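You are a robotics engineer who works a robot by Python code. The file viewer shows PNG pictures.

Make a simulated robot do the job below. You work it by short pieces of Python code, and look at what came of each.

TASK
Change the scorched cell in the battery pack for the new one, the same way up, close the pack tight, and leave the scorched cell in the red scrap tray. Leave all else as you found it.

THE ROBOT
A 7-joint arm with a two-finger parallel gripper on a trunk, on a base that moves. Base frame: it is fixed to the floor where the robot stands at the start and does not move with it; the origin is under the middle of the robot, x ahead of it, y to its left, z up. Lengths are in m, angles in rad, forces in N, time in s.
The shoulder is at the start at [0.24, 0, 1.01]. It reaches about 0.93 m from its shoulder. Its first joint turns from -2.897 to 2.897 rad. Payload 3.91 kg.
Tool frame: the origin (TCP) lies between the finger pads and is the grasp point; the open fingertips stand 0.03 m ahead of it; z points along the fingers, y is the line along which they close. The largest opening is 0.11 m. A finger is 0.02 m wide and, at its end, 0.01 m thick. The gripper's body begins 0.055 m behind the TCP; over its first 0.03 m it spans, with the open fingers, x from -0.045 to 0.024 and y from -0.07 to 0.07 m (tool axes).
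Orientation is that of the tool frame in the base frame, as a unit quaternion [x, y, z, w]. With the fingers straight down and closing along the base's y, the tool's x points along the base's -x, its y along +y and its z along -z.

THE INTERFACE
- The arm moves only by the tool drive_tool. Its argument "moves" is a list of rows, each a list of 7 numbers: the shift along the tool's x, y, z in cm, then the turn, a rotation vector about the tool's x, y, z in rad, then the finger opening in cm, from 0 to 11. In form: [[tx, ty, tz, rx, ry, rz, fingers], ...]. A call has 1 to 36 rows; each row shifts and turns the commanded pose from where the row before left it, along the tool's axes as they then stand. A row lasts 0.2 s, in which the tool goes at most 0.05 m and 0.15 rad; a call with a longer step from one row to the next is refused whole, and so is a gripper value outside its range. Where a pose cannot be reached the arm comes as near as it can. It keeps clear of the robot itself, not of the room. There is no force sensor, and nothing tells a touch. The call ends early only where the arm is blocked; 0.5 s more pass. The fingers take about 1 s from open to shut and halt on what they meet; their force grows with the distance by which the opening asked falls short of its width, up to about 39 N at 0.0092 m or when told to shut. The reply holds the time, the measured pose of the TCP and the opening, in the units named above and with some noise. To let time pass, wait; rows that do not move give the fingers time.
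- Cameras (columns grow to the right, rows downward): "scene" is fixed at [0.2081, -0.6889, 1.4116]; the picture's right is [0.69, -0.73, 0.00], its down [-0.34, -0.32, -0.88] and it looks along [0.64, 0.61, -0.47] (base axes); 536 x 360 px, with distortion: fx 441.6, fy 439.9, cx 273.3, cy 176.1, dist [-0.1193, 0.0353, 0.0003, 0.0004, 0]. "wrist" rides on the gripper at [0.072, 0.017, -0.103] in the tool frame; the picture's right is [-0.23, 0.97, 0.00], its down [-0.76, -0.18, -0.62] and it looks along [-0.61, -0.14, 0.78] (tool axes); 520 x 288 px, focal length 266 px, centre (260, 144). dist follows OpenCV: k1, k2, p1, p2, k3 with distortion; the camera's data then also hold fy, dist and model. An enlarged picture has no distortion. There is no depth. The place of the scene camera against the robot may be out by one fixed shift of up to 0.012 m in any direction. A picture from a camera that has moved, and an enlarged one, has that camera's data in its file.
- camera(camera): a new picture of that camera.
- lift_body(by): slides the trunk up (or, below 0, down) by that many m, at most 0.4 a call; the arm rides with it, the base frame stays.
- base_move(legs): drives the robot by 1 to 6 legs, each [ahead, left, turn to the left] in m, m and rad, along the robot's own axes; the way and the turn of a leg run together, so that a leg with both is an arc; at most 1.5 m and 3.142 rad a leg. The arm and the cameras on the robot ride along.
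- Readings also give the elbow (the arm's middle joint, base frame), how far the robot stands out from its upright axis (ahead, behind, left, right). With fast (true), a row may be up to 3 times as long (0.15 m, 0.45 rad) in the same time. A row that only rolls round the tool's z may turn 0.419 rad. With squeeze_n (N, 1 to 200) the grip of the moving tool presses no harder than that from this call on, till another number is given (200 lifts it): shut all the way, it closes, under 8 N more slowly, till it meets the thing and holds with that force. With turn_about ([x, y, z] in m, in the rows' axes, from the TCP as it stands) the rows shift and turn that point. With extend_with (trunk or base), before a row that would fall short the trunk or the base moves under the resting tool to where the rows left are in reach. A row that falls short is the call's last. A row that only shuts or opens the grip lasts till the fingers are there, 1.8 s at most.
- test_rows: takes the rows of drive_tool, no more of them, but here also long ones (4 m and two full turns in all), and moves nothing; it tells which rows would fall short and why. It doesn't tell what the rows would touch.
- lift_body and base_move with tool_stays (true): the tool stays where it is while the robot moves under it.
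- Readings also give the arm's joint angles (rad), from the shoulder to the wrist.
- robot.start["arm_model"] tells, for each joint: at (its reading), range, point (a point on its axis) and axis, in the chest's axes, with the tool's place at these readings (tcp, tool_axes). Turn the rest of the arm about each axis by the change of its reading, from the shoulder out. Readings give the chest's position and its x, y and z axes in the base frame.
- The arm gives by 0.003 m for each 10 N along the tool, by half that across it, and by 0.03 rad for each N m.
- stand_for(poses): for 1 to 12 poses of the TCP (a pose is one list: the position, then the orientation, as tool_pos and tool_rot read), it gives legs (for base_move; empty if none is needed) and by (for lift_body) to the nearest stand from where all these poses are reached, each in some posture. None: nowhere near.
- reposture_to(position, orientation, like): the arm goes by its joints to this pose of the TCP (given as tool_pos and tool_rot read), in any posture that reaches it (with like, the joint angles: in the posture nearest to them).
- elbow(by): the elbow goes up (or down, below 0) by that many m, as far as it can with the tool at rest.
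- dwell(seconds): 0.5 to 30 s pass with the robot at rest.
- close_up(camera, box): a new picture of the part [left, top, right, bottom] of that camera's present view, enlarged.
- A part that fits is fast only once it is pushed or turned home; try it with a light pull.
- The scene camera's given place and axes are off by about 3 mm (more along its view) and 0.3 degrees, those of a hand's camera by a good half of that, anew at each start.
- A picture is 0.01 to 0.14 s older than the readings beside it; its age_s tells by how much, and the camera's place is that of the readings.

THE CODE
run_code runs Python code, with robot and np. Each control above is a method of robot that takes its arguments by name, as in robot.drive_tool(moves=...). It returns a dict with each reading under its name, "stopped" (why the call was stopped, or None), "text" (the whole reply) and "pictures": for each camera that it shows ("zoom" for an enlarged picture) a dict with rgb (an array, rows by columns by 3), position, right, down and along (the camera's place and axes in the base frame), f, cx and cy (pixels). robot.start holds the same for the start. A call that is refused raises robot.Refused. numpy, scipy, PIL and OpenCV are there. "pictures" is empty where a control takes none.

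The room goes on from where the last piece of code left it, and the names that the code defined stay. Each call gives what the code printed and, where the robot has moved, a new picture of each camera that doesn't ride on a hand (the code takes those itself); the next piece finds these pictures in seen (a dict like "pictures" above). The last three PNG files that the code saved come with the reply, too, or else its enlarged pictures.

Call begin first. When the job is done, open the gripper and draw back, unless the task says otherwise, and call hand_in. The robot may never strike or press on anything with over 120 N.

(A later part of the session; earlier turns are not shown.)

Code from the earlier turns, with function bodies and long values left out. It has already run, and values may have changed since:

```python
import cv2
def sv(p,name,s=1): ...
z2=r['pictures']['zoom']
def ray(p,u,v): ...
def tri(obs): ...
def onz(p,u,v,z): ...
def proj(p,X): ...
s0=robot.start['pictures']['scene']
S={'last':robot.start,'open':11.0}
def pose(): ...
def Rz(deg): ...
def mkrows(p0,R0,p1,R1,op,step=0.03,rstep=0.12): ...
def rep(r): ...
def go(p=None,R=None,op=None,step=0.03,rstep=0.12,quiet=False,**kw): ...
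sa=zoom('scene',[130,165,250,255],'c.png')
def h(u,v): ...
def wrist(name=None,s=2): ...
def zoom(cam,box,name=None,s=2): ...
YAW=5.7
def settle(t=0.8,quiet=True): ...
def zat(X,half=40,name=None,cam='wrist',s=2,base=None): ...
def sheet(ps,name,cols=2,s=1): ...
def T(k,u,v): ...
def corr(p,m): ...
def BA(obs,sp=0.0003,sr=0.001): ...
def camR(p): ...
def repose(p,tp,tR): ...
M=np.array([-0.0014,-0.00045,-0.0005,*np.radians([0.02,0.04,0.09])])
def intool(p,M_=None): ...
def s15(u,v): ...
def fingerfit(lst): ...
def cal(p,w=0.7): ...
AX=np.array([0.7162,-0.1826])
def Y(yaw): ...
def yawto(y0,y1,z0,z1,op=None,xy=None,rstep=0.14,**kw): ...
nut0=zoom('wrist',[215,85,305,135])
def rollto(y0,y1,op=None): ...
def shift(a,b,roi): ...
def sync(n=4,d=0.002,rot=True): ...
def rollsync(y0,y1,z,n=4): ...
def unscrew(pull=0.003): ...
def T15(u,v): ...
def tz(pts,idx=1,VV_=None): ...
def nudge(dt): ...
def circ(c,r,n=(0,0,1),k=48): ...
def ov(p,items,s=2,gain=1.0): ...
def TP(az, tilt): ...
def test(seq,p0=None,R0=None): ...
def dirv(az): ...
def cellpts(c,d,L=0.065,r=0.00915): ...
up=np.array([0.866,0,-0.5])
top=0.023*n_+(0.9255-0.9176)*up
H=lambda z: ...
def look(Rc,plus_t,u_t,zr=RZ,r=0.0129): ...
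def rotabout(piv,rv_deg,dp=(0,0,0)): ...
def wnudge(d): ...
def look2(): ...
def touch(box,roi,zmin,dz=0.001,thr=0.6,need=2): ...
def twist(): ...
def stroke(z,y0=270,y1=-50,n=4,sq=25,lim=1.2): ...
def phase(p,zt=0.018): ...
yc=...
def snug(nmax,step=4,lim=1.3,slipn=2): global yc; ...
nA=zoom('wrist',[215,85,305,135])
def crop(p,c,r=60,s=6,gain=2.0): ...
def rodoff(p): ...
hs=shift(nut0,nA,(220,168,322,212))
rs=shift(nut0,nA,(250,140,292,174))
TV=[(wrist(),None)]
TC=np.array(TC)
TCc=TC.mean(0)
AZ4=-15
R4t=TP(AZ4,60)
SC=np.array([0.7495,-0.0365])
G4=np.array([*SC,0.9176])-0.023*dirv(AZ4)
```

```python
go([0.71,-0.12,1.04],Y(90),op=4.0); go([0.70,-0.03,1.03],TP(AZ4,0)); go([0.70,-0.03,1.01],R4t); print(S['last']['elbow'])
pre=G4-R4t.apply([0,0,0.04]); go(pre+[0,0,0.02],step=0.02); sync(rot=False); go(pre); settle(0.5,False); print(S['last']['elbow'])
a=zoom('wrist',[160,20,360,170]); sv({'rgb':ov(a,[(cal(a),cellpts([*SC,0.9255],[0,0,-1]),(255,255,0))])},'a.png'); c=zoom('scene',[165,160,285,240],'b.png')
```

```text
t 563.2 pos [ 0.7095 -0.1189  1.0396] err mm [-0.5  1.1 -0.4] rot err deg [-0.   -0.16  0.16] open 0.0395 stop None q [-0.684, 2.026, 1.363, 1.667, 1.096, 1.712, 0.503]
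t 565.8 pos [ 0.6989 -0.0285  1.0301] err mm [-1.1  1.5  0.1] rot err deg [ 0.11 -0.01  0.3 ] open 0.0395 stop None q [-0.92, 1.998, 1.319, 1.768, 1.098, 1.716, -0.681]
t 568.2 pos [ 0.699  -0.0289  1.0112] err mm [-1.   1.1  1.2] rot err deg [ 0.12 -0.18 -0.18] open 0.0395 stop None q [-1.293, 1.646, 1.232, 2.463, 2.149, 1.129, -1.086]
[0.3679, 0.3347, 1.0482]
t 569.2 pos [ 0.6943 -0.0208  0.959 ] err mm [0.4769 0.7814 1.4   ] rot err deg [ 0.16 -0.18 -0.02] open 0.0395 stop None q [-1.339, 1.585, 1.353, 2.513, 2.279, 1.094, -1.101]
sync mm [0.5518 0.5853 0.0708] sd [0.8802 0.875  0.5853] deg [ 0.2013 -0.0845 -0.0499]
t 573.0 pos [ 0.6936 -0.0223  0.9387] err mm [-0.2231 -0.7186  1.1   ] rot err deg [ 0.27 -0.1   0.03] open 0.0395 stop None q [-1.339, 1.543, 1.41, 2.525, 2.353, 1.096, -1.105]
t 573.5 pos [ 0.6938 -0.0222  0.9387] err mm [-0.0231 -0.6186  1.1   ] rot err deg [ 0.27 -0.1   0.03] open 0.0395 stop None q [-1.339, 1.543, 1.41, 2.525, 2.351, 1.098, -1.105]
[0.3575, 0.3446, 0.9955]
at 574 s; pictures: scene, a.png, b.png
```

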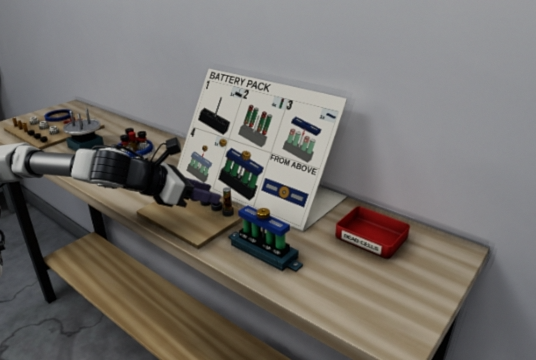

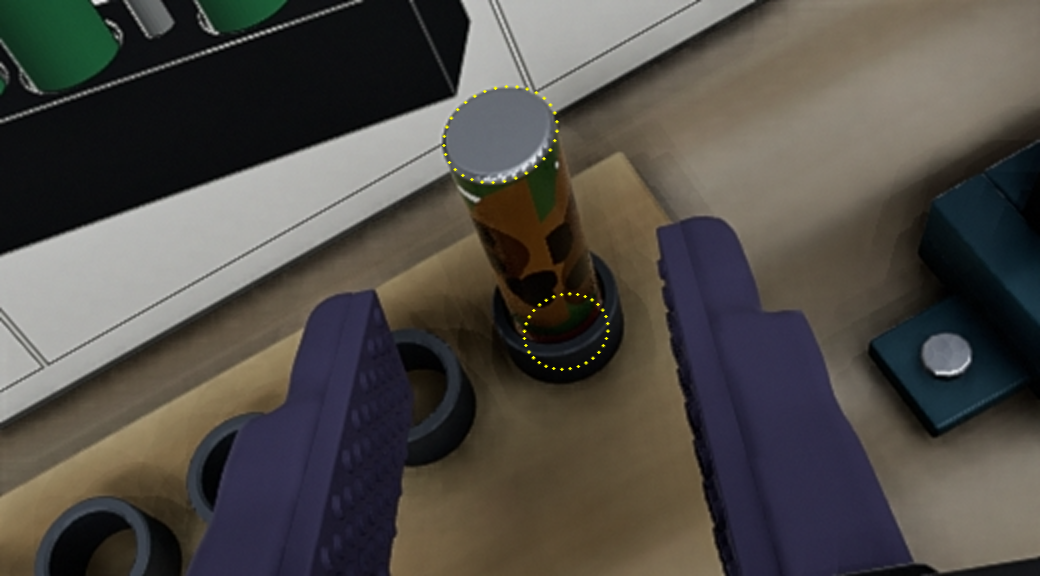

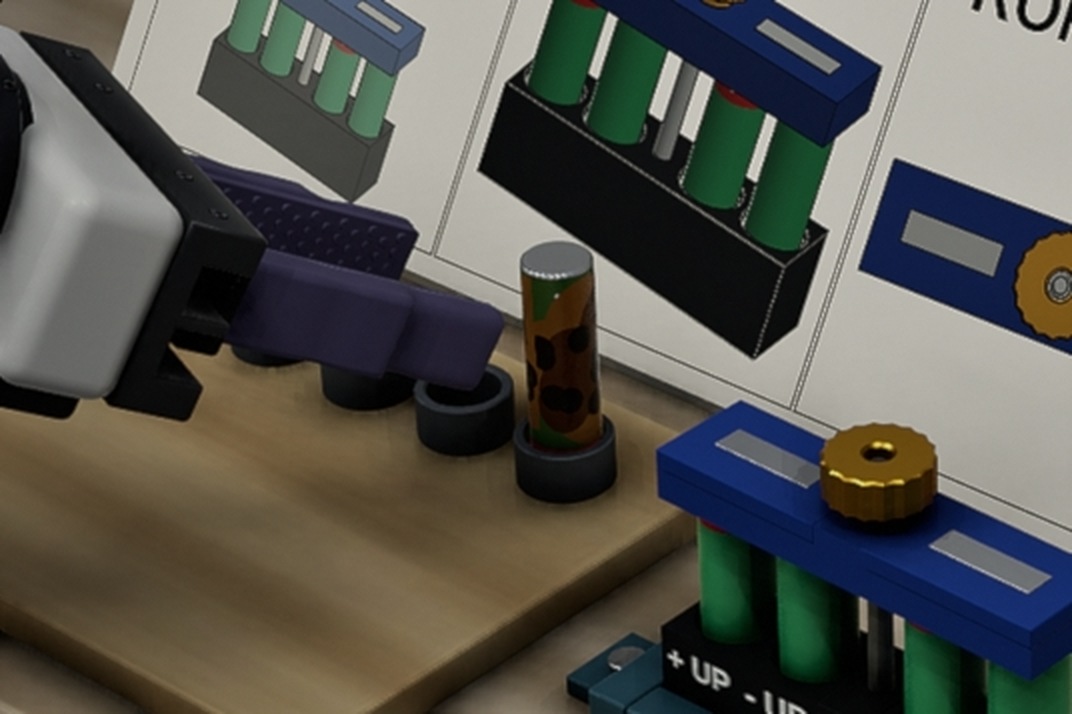

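```python
go(G4,step=0.01); settle(0.5); go(op=0,squeeze_n=25); settle(0.5)
go(S['cp']+[0,0,0.02],step=0.004); go(S['cp']+[0,0,0.04],step=0.01); settle(0.5)
b=zoom('wrist',[200,50,340,160]); sv({'rgb':ov(b,[(intool(b),cellpts(top,-up),(255,255,0))])},'a.png'); c=zoom('scene',[165,150,285,230],'b.png')
```

```text
t 574.8 pos [ 0.7256 -0.0296  0.9177] err mm [-1.6837  0.9472  0.1   ] rot err deg [ 0.27 -0.1   0.03] open 0.0395 stop None q [-1.262, 1.506, 1.492, 2.435, 2.445, 1.073, -1.105]
t 576.8 pos [ 0.7256 -0.0296  0.9178] err mm [-1.6837  0.9472  0.2   ] rot err deg [ 0.27 -0.1   0.03] open 0.017 stop None q [-1.262, 1.506, 1.491, 2.436, 2.445, 1.073, -1.105]
t 578.7 pos [ 0.7263 -0.0298  0.9376] err mm [-0.9837  0.7472  0.    ] rot err deg [ 0.27 -0.1   0.03] open 0.017 stop None q [-1.258, 1.536, 1.435, 2.429, 2.379, 1.084, -1.093]
t 579.9 pos [ 0.7258 -0.0301  0.979 ] err mm [-1.4837  0.4472  1.4   ] rot err deg [ 0.25  0.06 -0.12] open 0.017 stop None q [-1.25, 1.59, 1.342, 2.412, 2.265, 1.101, -1.075]
at 580 s; pictures: scene, a.png, b.png
```

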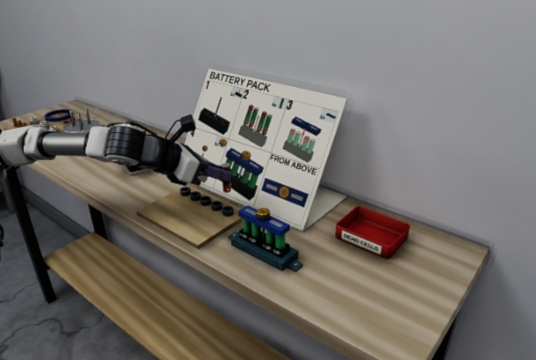

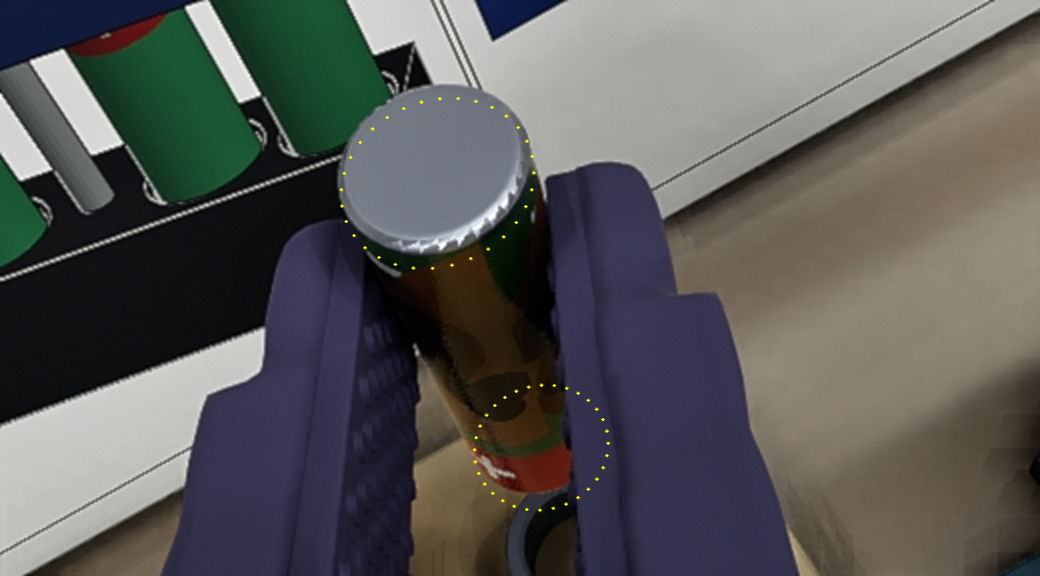

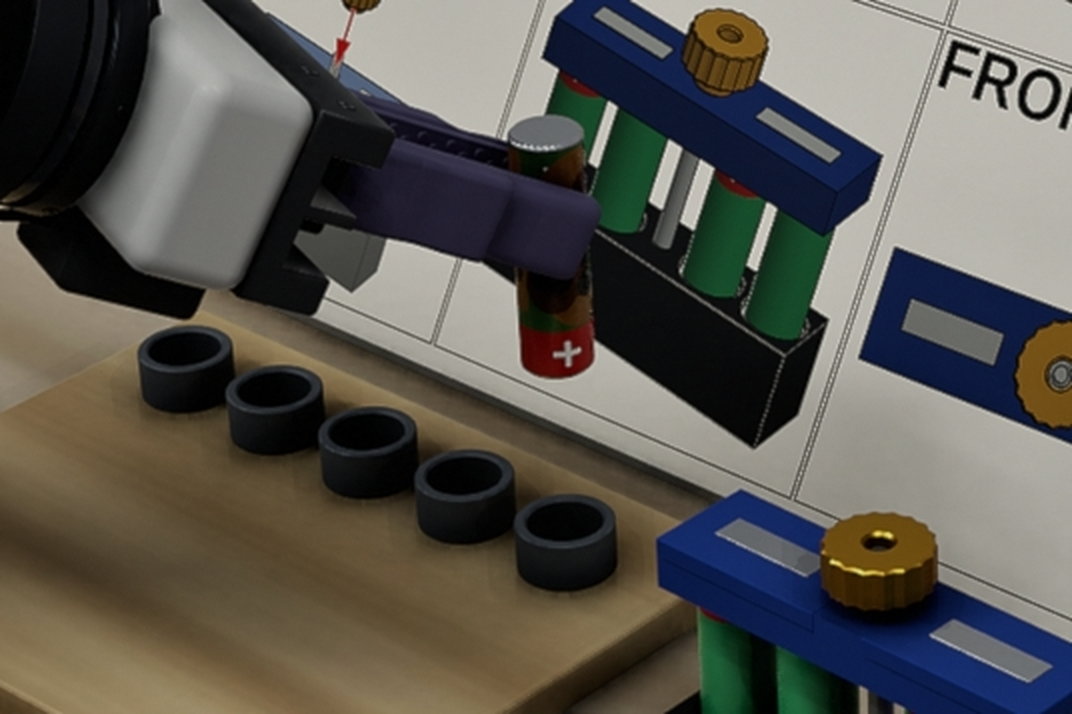

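```python
AZ5=185; R5t=TP(AZ5,-30); L5=np.array([0.910,-0.3165,0.0])+0.0235*dirv(AZ5)
go([0.71,-0.03,1.03],step=0.02); go([0.70,-0.04,1.04],TP(AZ4,0)); go([0.70,-0.12,1.04],TP(-100,0)); go([0.72,-0.27,1.04],TP(AZ5,0))
go([0.82,-0.315,1.03],R5t); go([L5[0],L5[1],0.97],step=0.02); sync(rot=False); go([L5[0],L5[1],0.925],step=0.012); settle(0.5,False); print(S['last']['elbow'])
B7=[325,190,420,265]; a=wrist('a.png'); c=zoom('scene',B7,'b.png')
```

```text
t 581.5 pos [ 0.709  -0.0291  1.0306] err mm [-1.   0.9  0.6] rot err deg [ 0.21 -0.09  0.13] open 0.017 stop None q [-1.269, 1.662, 1.183, 2.414, 2.089, 1.145, -1.049]
t 583.7 pos [ 0.6993 -0.0414  1.0416] err mm [-0.7 -1.4  1.6] rot err deg [ 0.14  0.21 -0.17] open 0.017 stop None q [-0.873, 1.967, 1.272, 1.738, 1.119, 1.78, -0.71]
t 586.8 pos [ 0.6991 -0.1198  1.0403] err mm [-0.9  0.2  0.3] rot err deg [ 0.    0.   -0.07] open 0.017 stop None q [-0.646, 1.874, 1.22, 1.693, 1.213, 1.866, 0.593]
t 589.4 pos [ 0.7191 -0.2688  1.0406] err mm [-0.9  1.2  0.6] rot err deg [ 0.12 -0.22 -0.07] open 0.017 stop None q [-0.234, 1.906, 1.337, 1.398, 1.272, 1.848, 1.808]
t 590.8 pos [ 0.8198 -0.3145  1.0303] err mm [-0.2  0.5  0.3] rot err deg [ 0.15 -0.15 -0.22] open 0.017 stop None q [-0.115, 1.958, 1.525, 1.335, 1.712, 1.571, 1.838]
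t 592.3 pos [ 0.8849 -0.3192  0.97  ] err mm [-1.6894 -0.6518  0.    ] rot err deg [ 0.25 -0.04 -0.19] open 0.017 stop None q [-0.024, 1.85, 1.618, 1.11, 1.784, 1.45, 1.958]
sync mm [-0.1049 -0.2664  0.1973] sd [0.4549 0.6501 0.4814] deg [ 0.1068  0.0084 -0.0895]
t 596.3 pos [ 0.8858 -0.3198  0.9249] err mm [-0.7894 -1.2518 -0.1   ] rot err deg [0.19 0.07 0.04] open 0.017 stop None q [-0.04, 1.799, 1.658, 1.157, 1.82, 1.4, 1.906]
t 596.8 pos [ 0.8857 -0.3198  0.9253] err mm [-0.8894 -1.2518  0.3   ] rot err deg [0.19 0.07 0.04] open 0.017 stop None q [-0.04, 1.799, 1.658, 1.157, 1.819, 1.4, 1.908]
[0.5936, -0.0204, 1.0904]
at 597 s; pictures: scene, a.png, b.png
```

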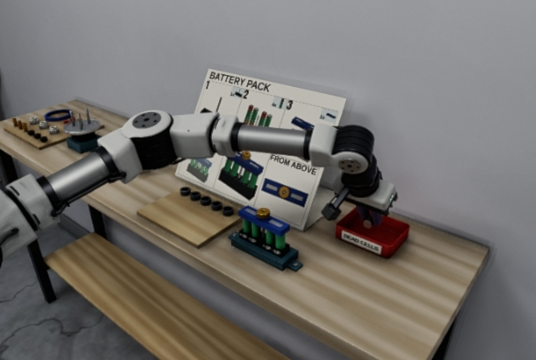

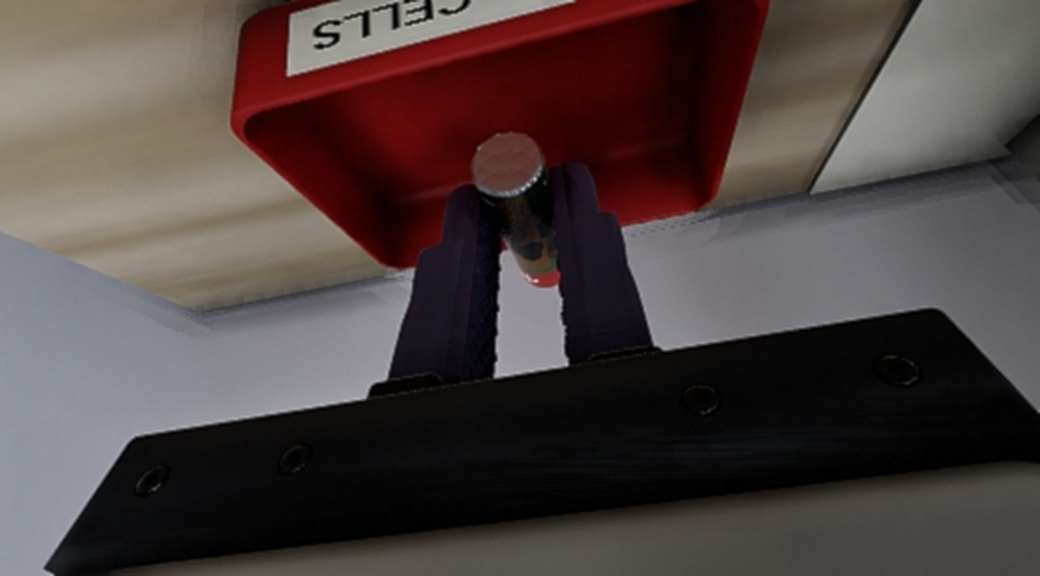

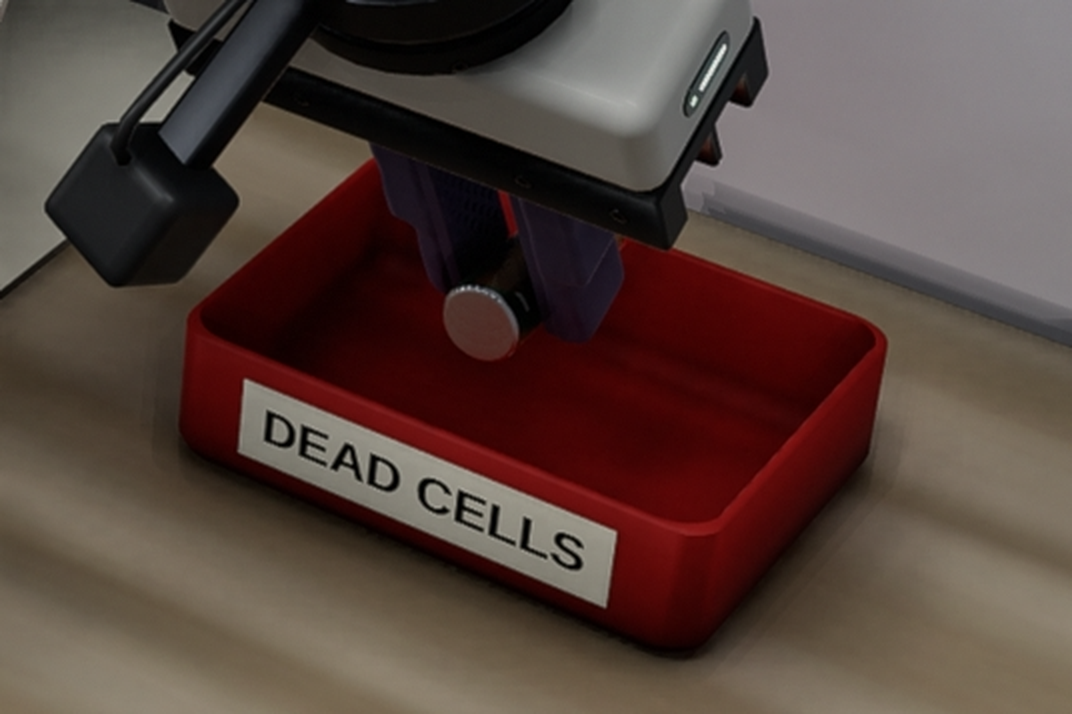

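```python
go([L5[0],L5[1],0.893],step=0.005); settle(0.5,False); a=wrist('a.png')
ok,im=touch(B7,(200,60,330,130),0.882); print(ok); sv(im,'b.png',2)
```

```text
t 598.4 pos [ 0.8852 -0.3181  0.8927] err mm [-1.3894  0.4482 -0.3   ] rot err deg [0.19 0.07 0.04] open 0.017 stop None q [-0.047, 1.761, 1.689, 1.183, 1.848, 1.363, 1.873]
t 598.9 pos [ 0.8851 -0.3182  0.893 ] err mm [-1.4894  0.3482  0.    ] rot err deg [ 0.2  -0.04  0.04] open 0.017 stop None q [-0.047, 1.761, 1.688, 1.183, 1.848, 1.363, 1.873]
0.892 [0.8851, -0.318, 0.8909] (-0.33, 1.72, 1.0)
0.891 [0.8852, -0.3186, 0.8899] (-0.8, 2.06, 1.0)
0.89 [0.8849, -0.3191, 0.8902] (0.4, 0.08, 1.0)
0.889 [0.886, -0.3177, 0.8896] (-0.34, 1.96, 1.0)
0.888 [0.8861, -0.3189, 0.8881] (0.14, 3.35, 1.0)
0.887 [0.8861, -0.3189, 0.888] (0.15, 0.27, 1.0)
0.886 [0.886, -0.3189, 0.8879] (-0.0, 0.24, 1.0)
True
at 602 s; pictures: scene, a.png, b.png
```

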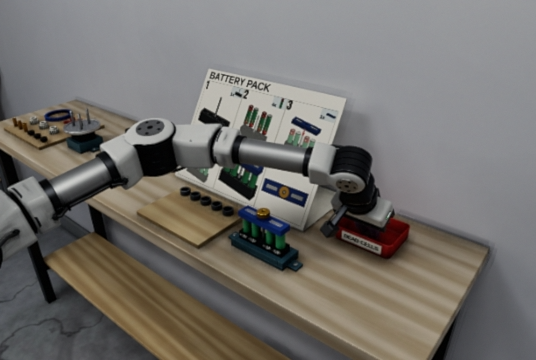

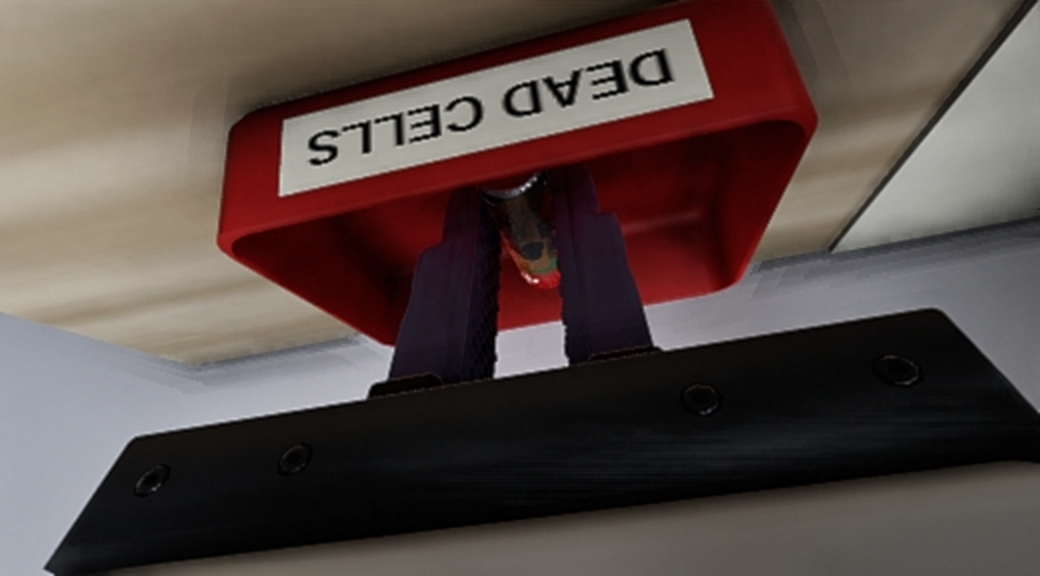

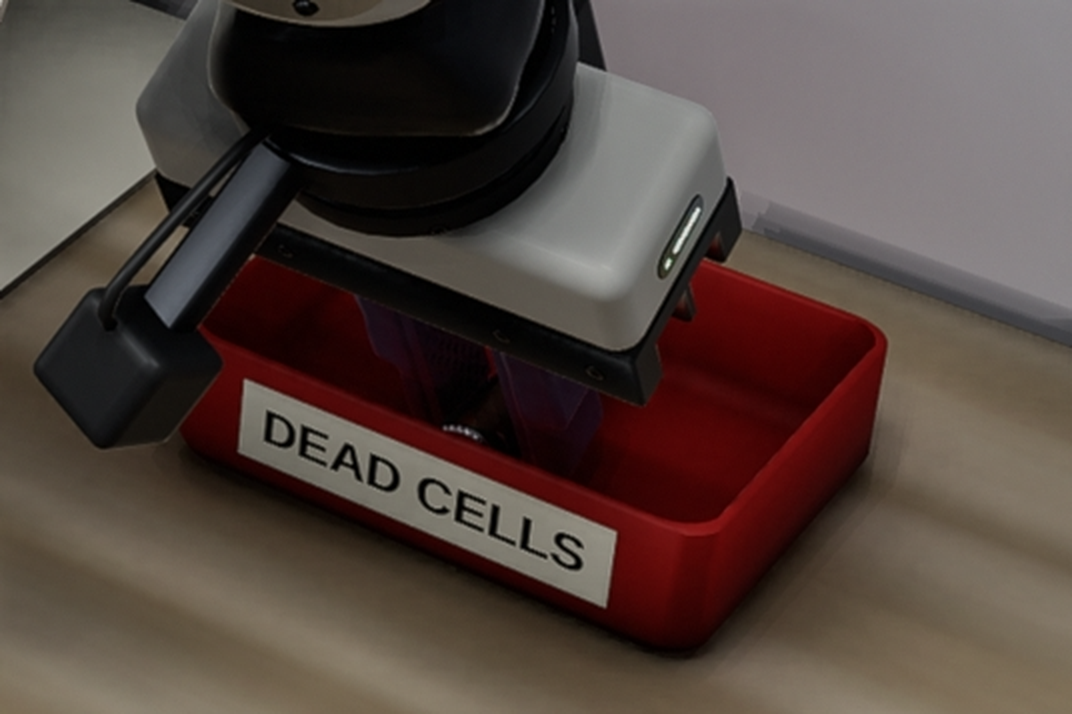

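```python
go(S['cp']+[0,0,0.0013],quiet=True); go(op=3.2); settle(1.0)
go([L5[0],L5[1],0.95],step=0.01); go([0.83,-0.315,1.03],op=11,step=0.025); go([0.78,-0.315,1.04],Y(YAW)); settle(0.6); fa=wrist()
go([0.62,-0.2,1.11],Y(0)); settle(0.6); fb=zoom('wrist',[215,35,365,135])
go([0.4318,-0.2827,1.1158]); settle(2.0,False)
f1=zoom('scene',[220,190,320,280]); f2=zoom('scene',B7); f3=zoom('scene',[130,165,250,255])
sheet([z2,f1,sa,f3],'a.png',s=1.3); sheet([fa,fb,f2],'b.png',s=1.4)
fs=robot.camera(camera='scene')['pictures']['scene']; sheet([s0,fs,np.clip(np.abs(fs['rgb'].astype(int)-s0['rgb'].astype(int))*4,0,255).astype(np.uint8)],'c.png',s=1.4)
```

```text
t 603.1 pos [ 0.8862 -0.3169  0.8858] err mm [-0.3894  1.6482 -1.5   ] rot err deg [ 0.   -0.05 -0.13] open 0.0317 stop None q [-0.049, 1.754, 1.695, 1.183, 1.855, 1.354, 1.869]
t 606.2 pos [ 0.8857 -0.3184  0.9481] err mm [-0.8894  0.1482 -1.9   ] rot err deg [ 0.2  -0.15  0.03] open 0.0317 stop None q [-0.035, 1.833, 1.646, 1.138, 1.792, 1.421, 1.93]
t 607.5 pos [ 0.8302 -0.3131  1.0283] err mm [ 0.2  1.9 -1.7] rot err deg [ 0.36 -0.03 -0.16] open 0.1102 stop None q [-0.103, 1.957, 1.538, 1.29, 1.712, 1.562, 1.873]
t 609.0 pos [ 0.7788 -0.3159  1.0397] err mm [-1.2 -0.9 -0.3] rot err deg [ 0.11  0.01 -0.08] open 0.1102 stop None q [0.005, 1.908, 1.431, 0.983, 1.358, 1.869, 2.0]
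t 611.5 pos [ 0.6193 -0.201   1.1101] err mm [-0.7 -1.   0.1] rot err deg [ 0.   -0.34  0.11] open 0.1102 stop None q [-0.478, 1.981, 1.087, 1.71, 1.066, 1.944, 1.709]
t 613.9 pos [ 0.4304 -0.2832  1.116 ] err mm [-1.4 -0.5  0.2] rot err deg [ 0.11 -0.23  0.23] open 0.1102 stop None q [-0.23, 2.086, 0.986, 1.957, 0.853, 1.836, 1.155]
t 615.9 pos [ 0.4309 -0.2815  1.1161] err mm [-0.9  1.2  0.3] rot err deg [ 0.   -0.11  0.11] open 0.1102 stop None q [-0.23, 2.086, 0.986, 1.955, 0.853, 1.836, 1.159]
at 616 s; pictures: scene, a.png, b.png, c.png
```

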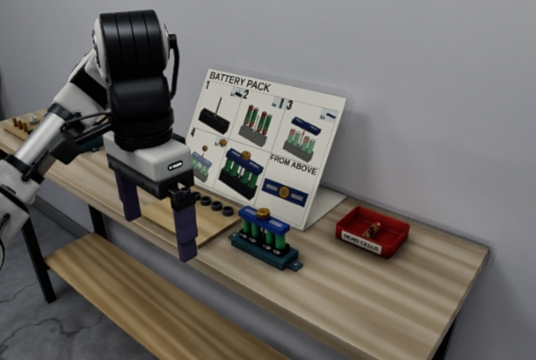

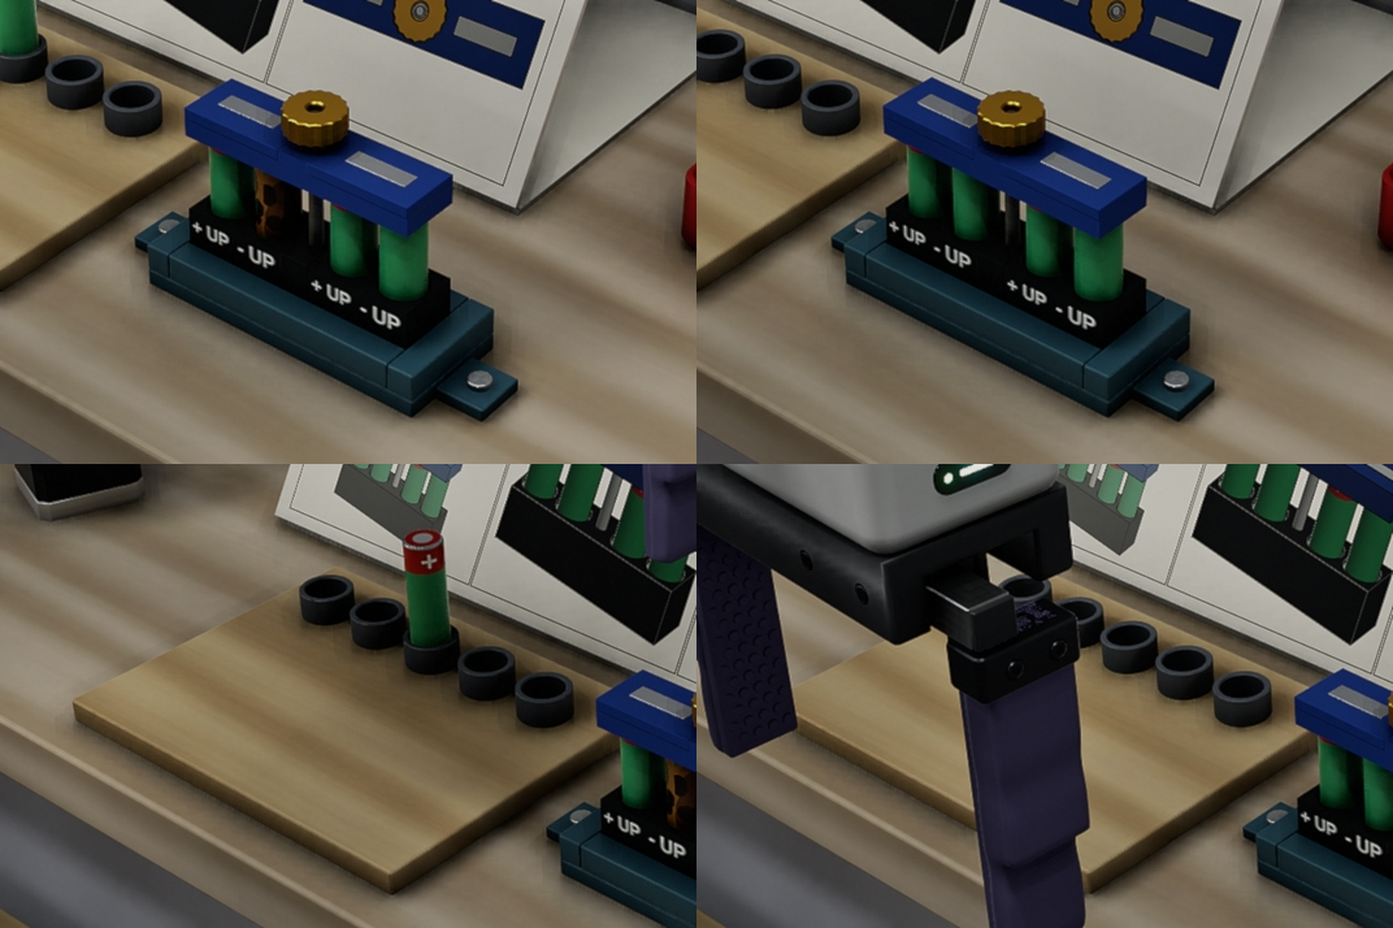

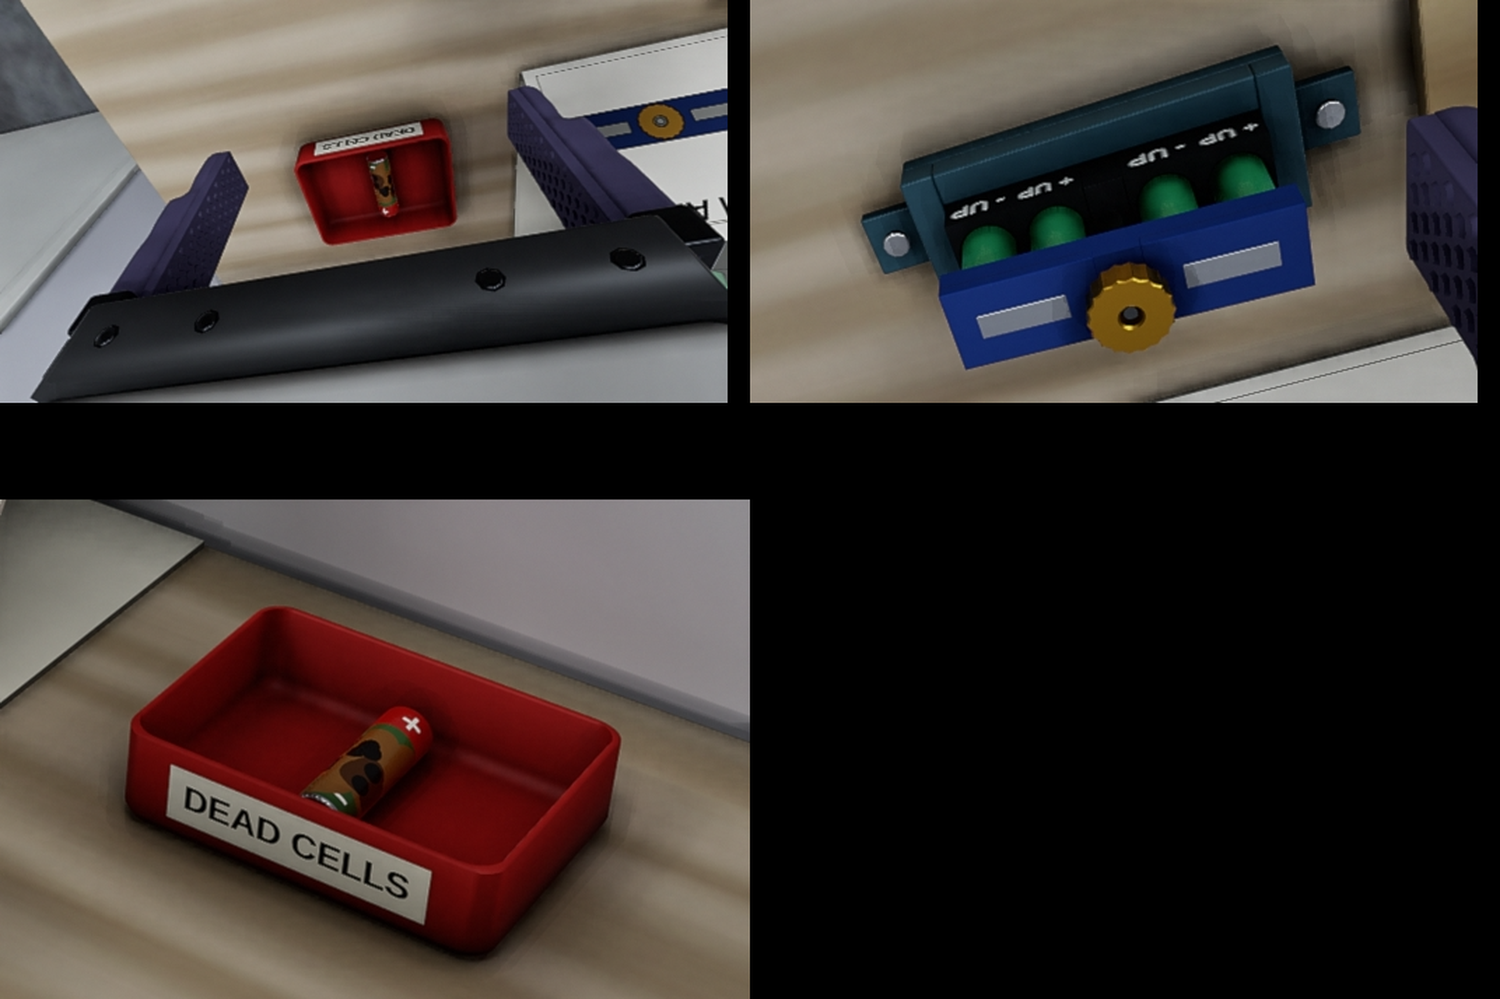

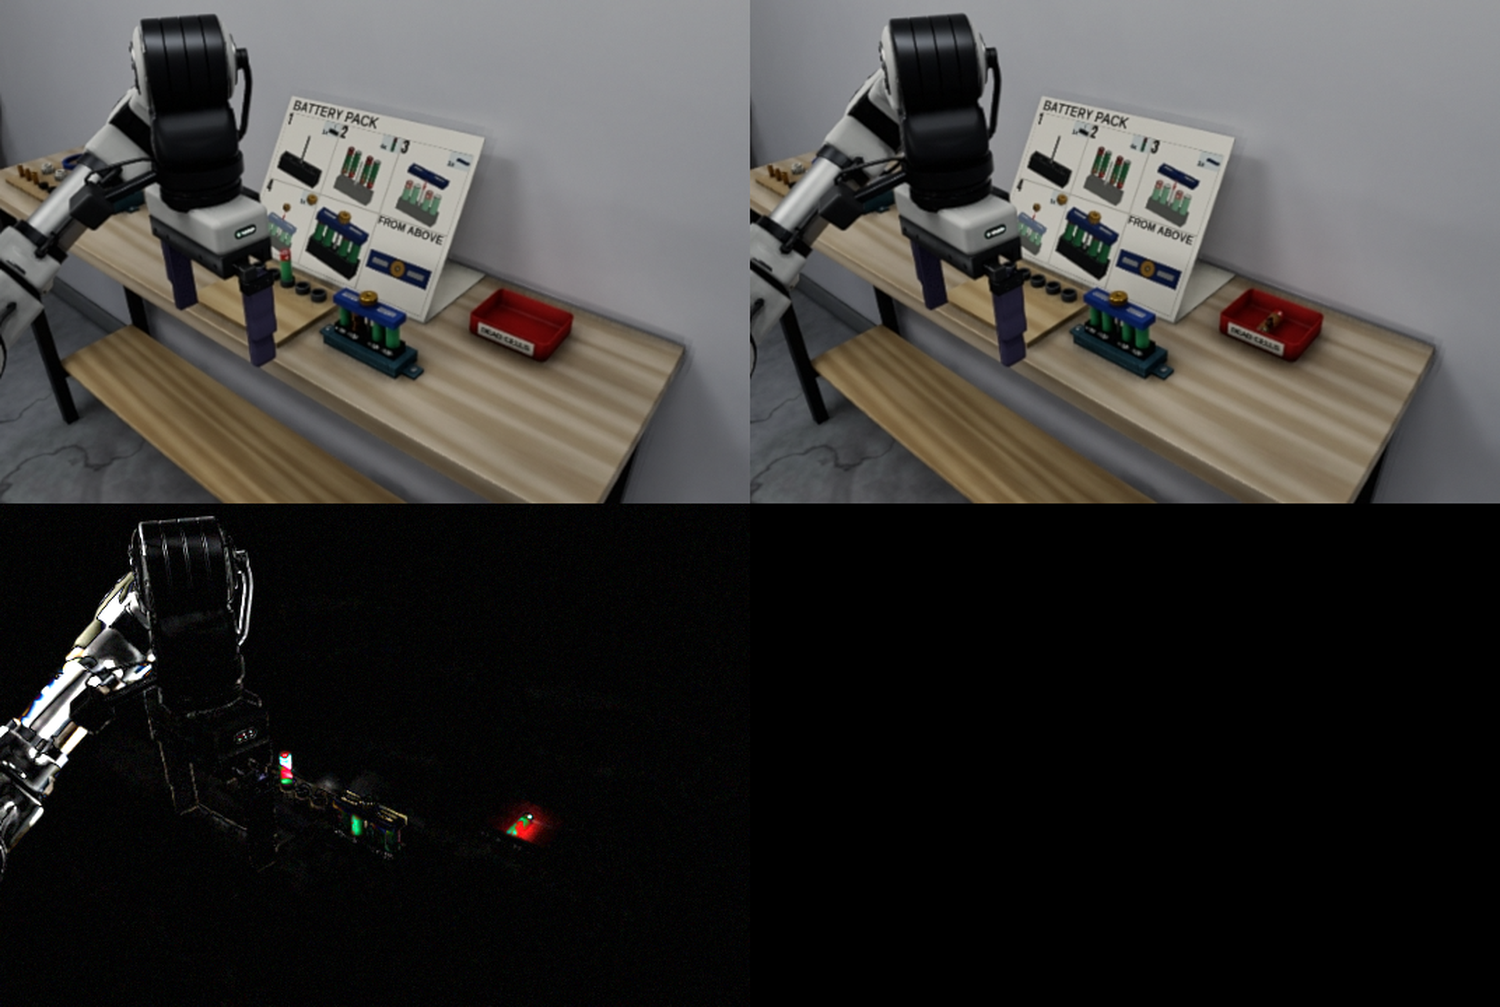

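Request:
hand_in()

```text
Handed in.
```

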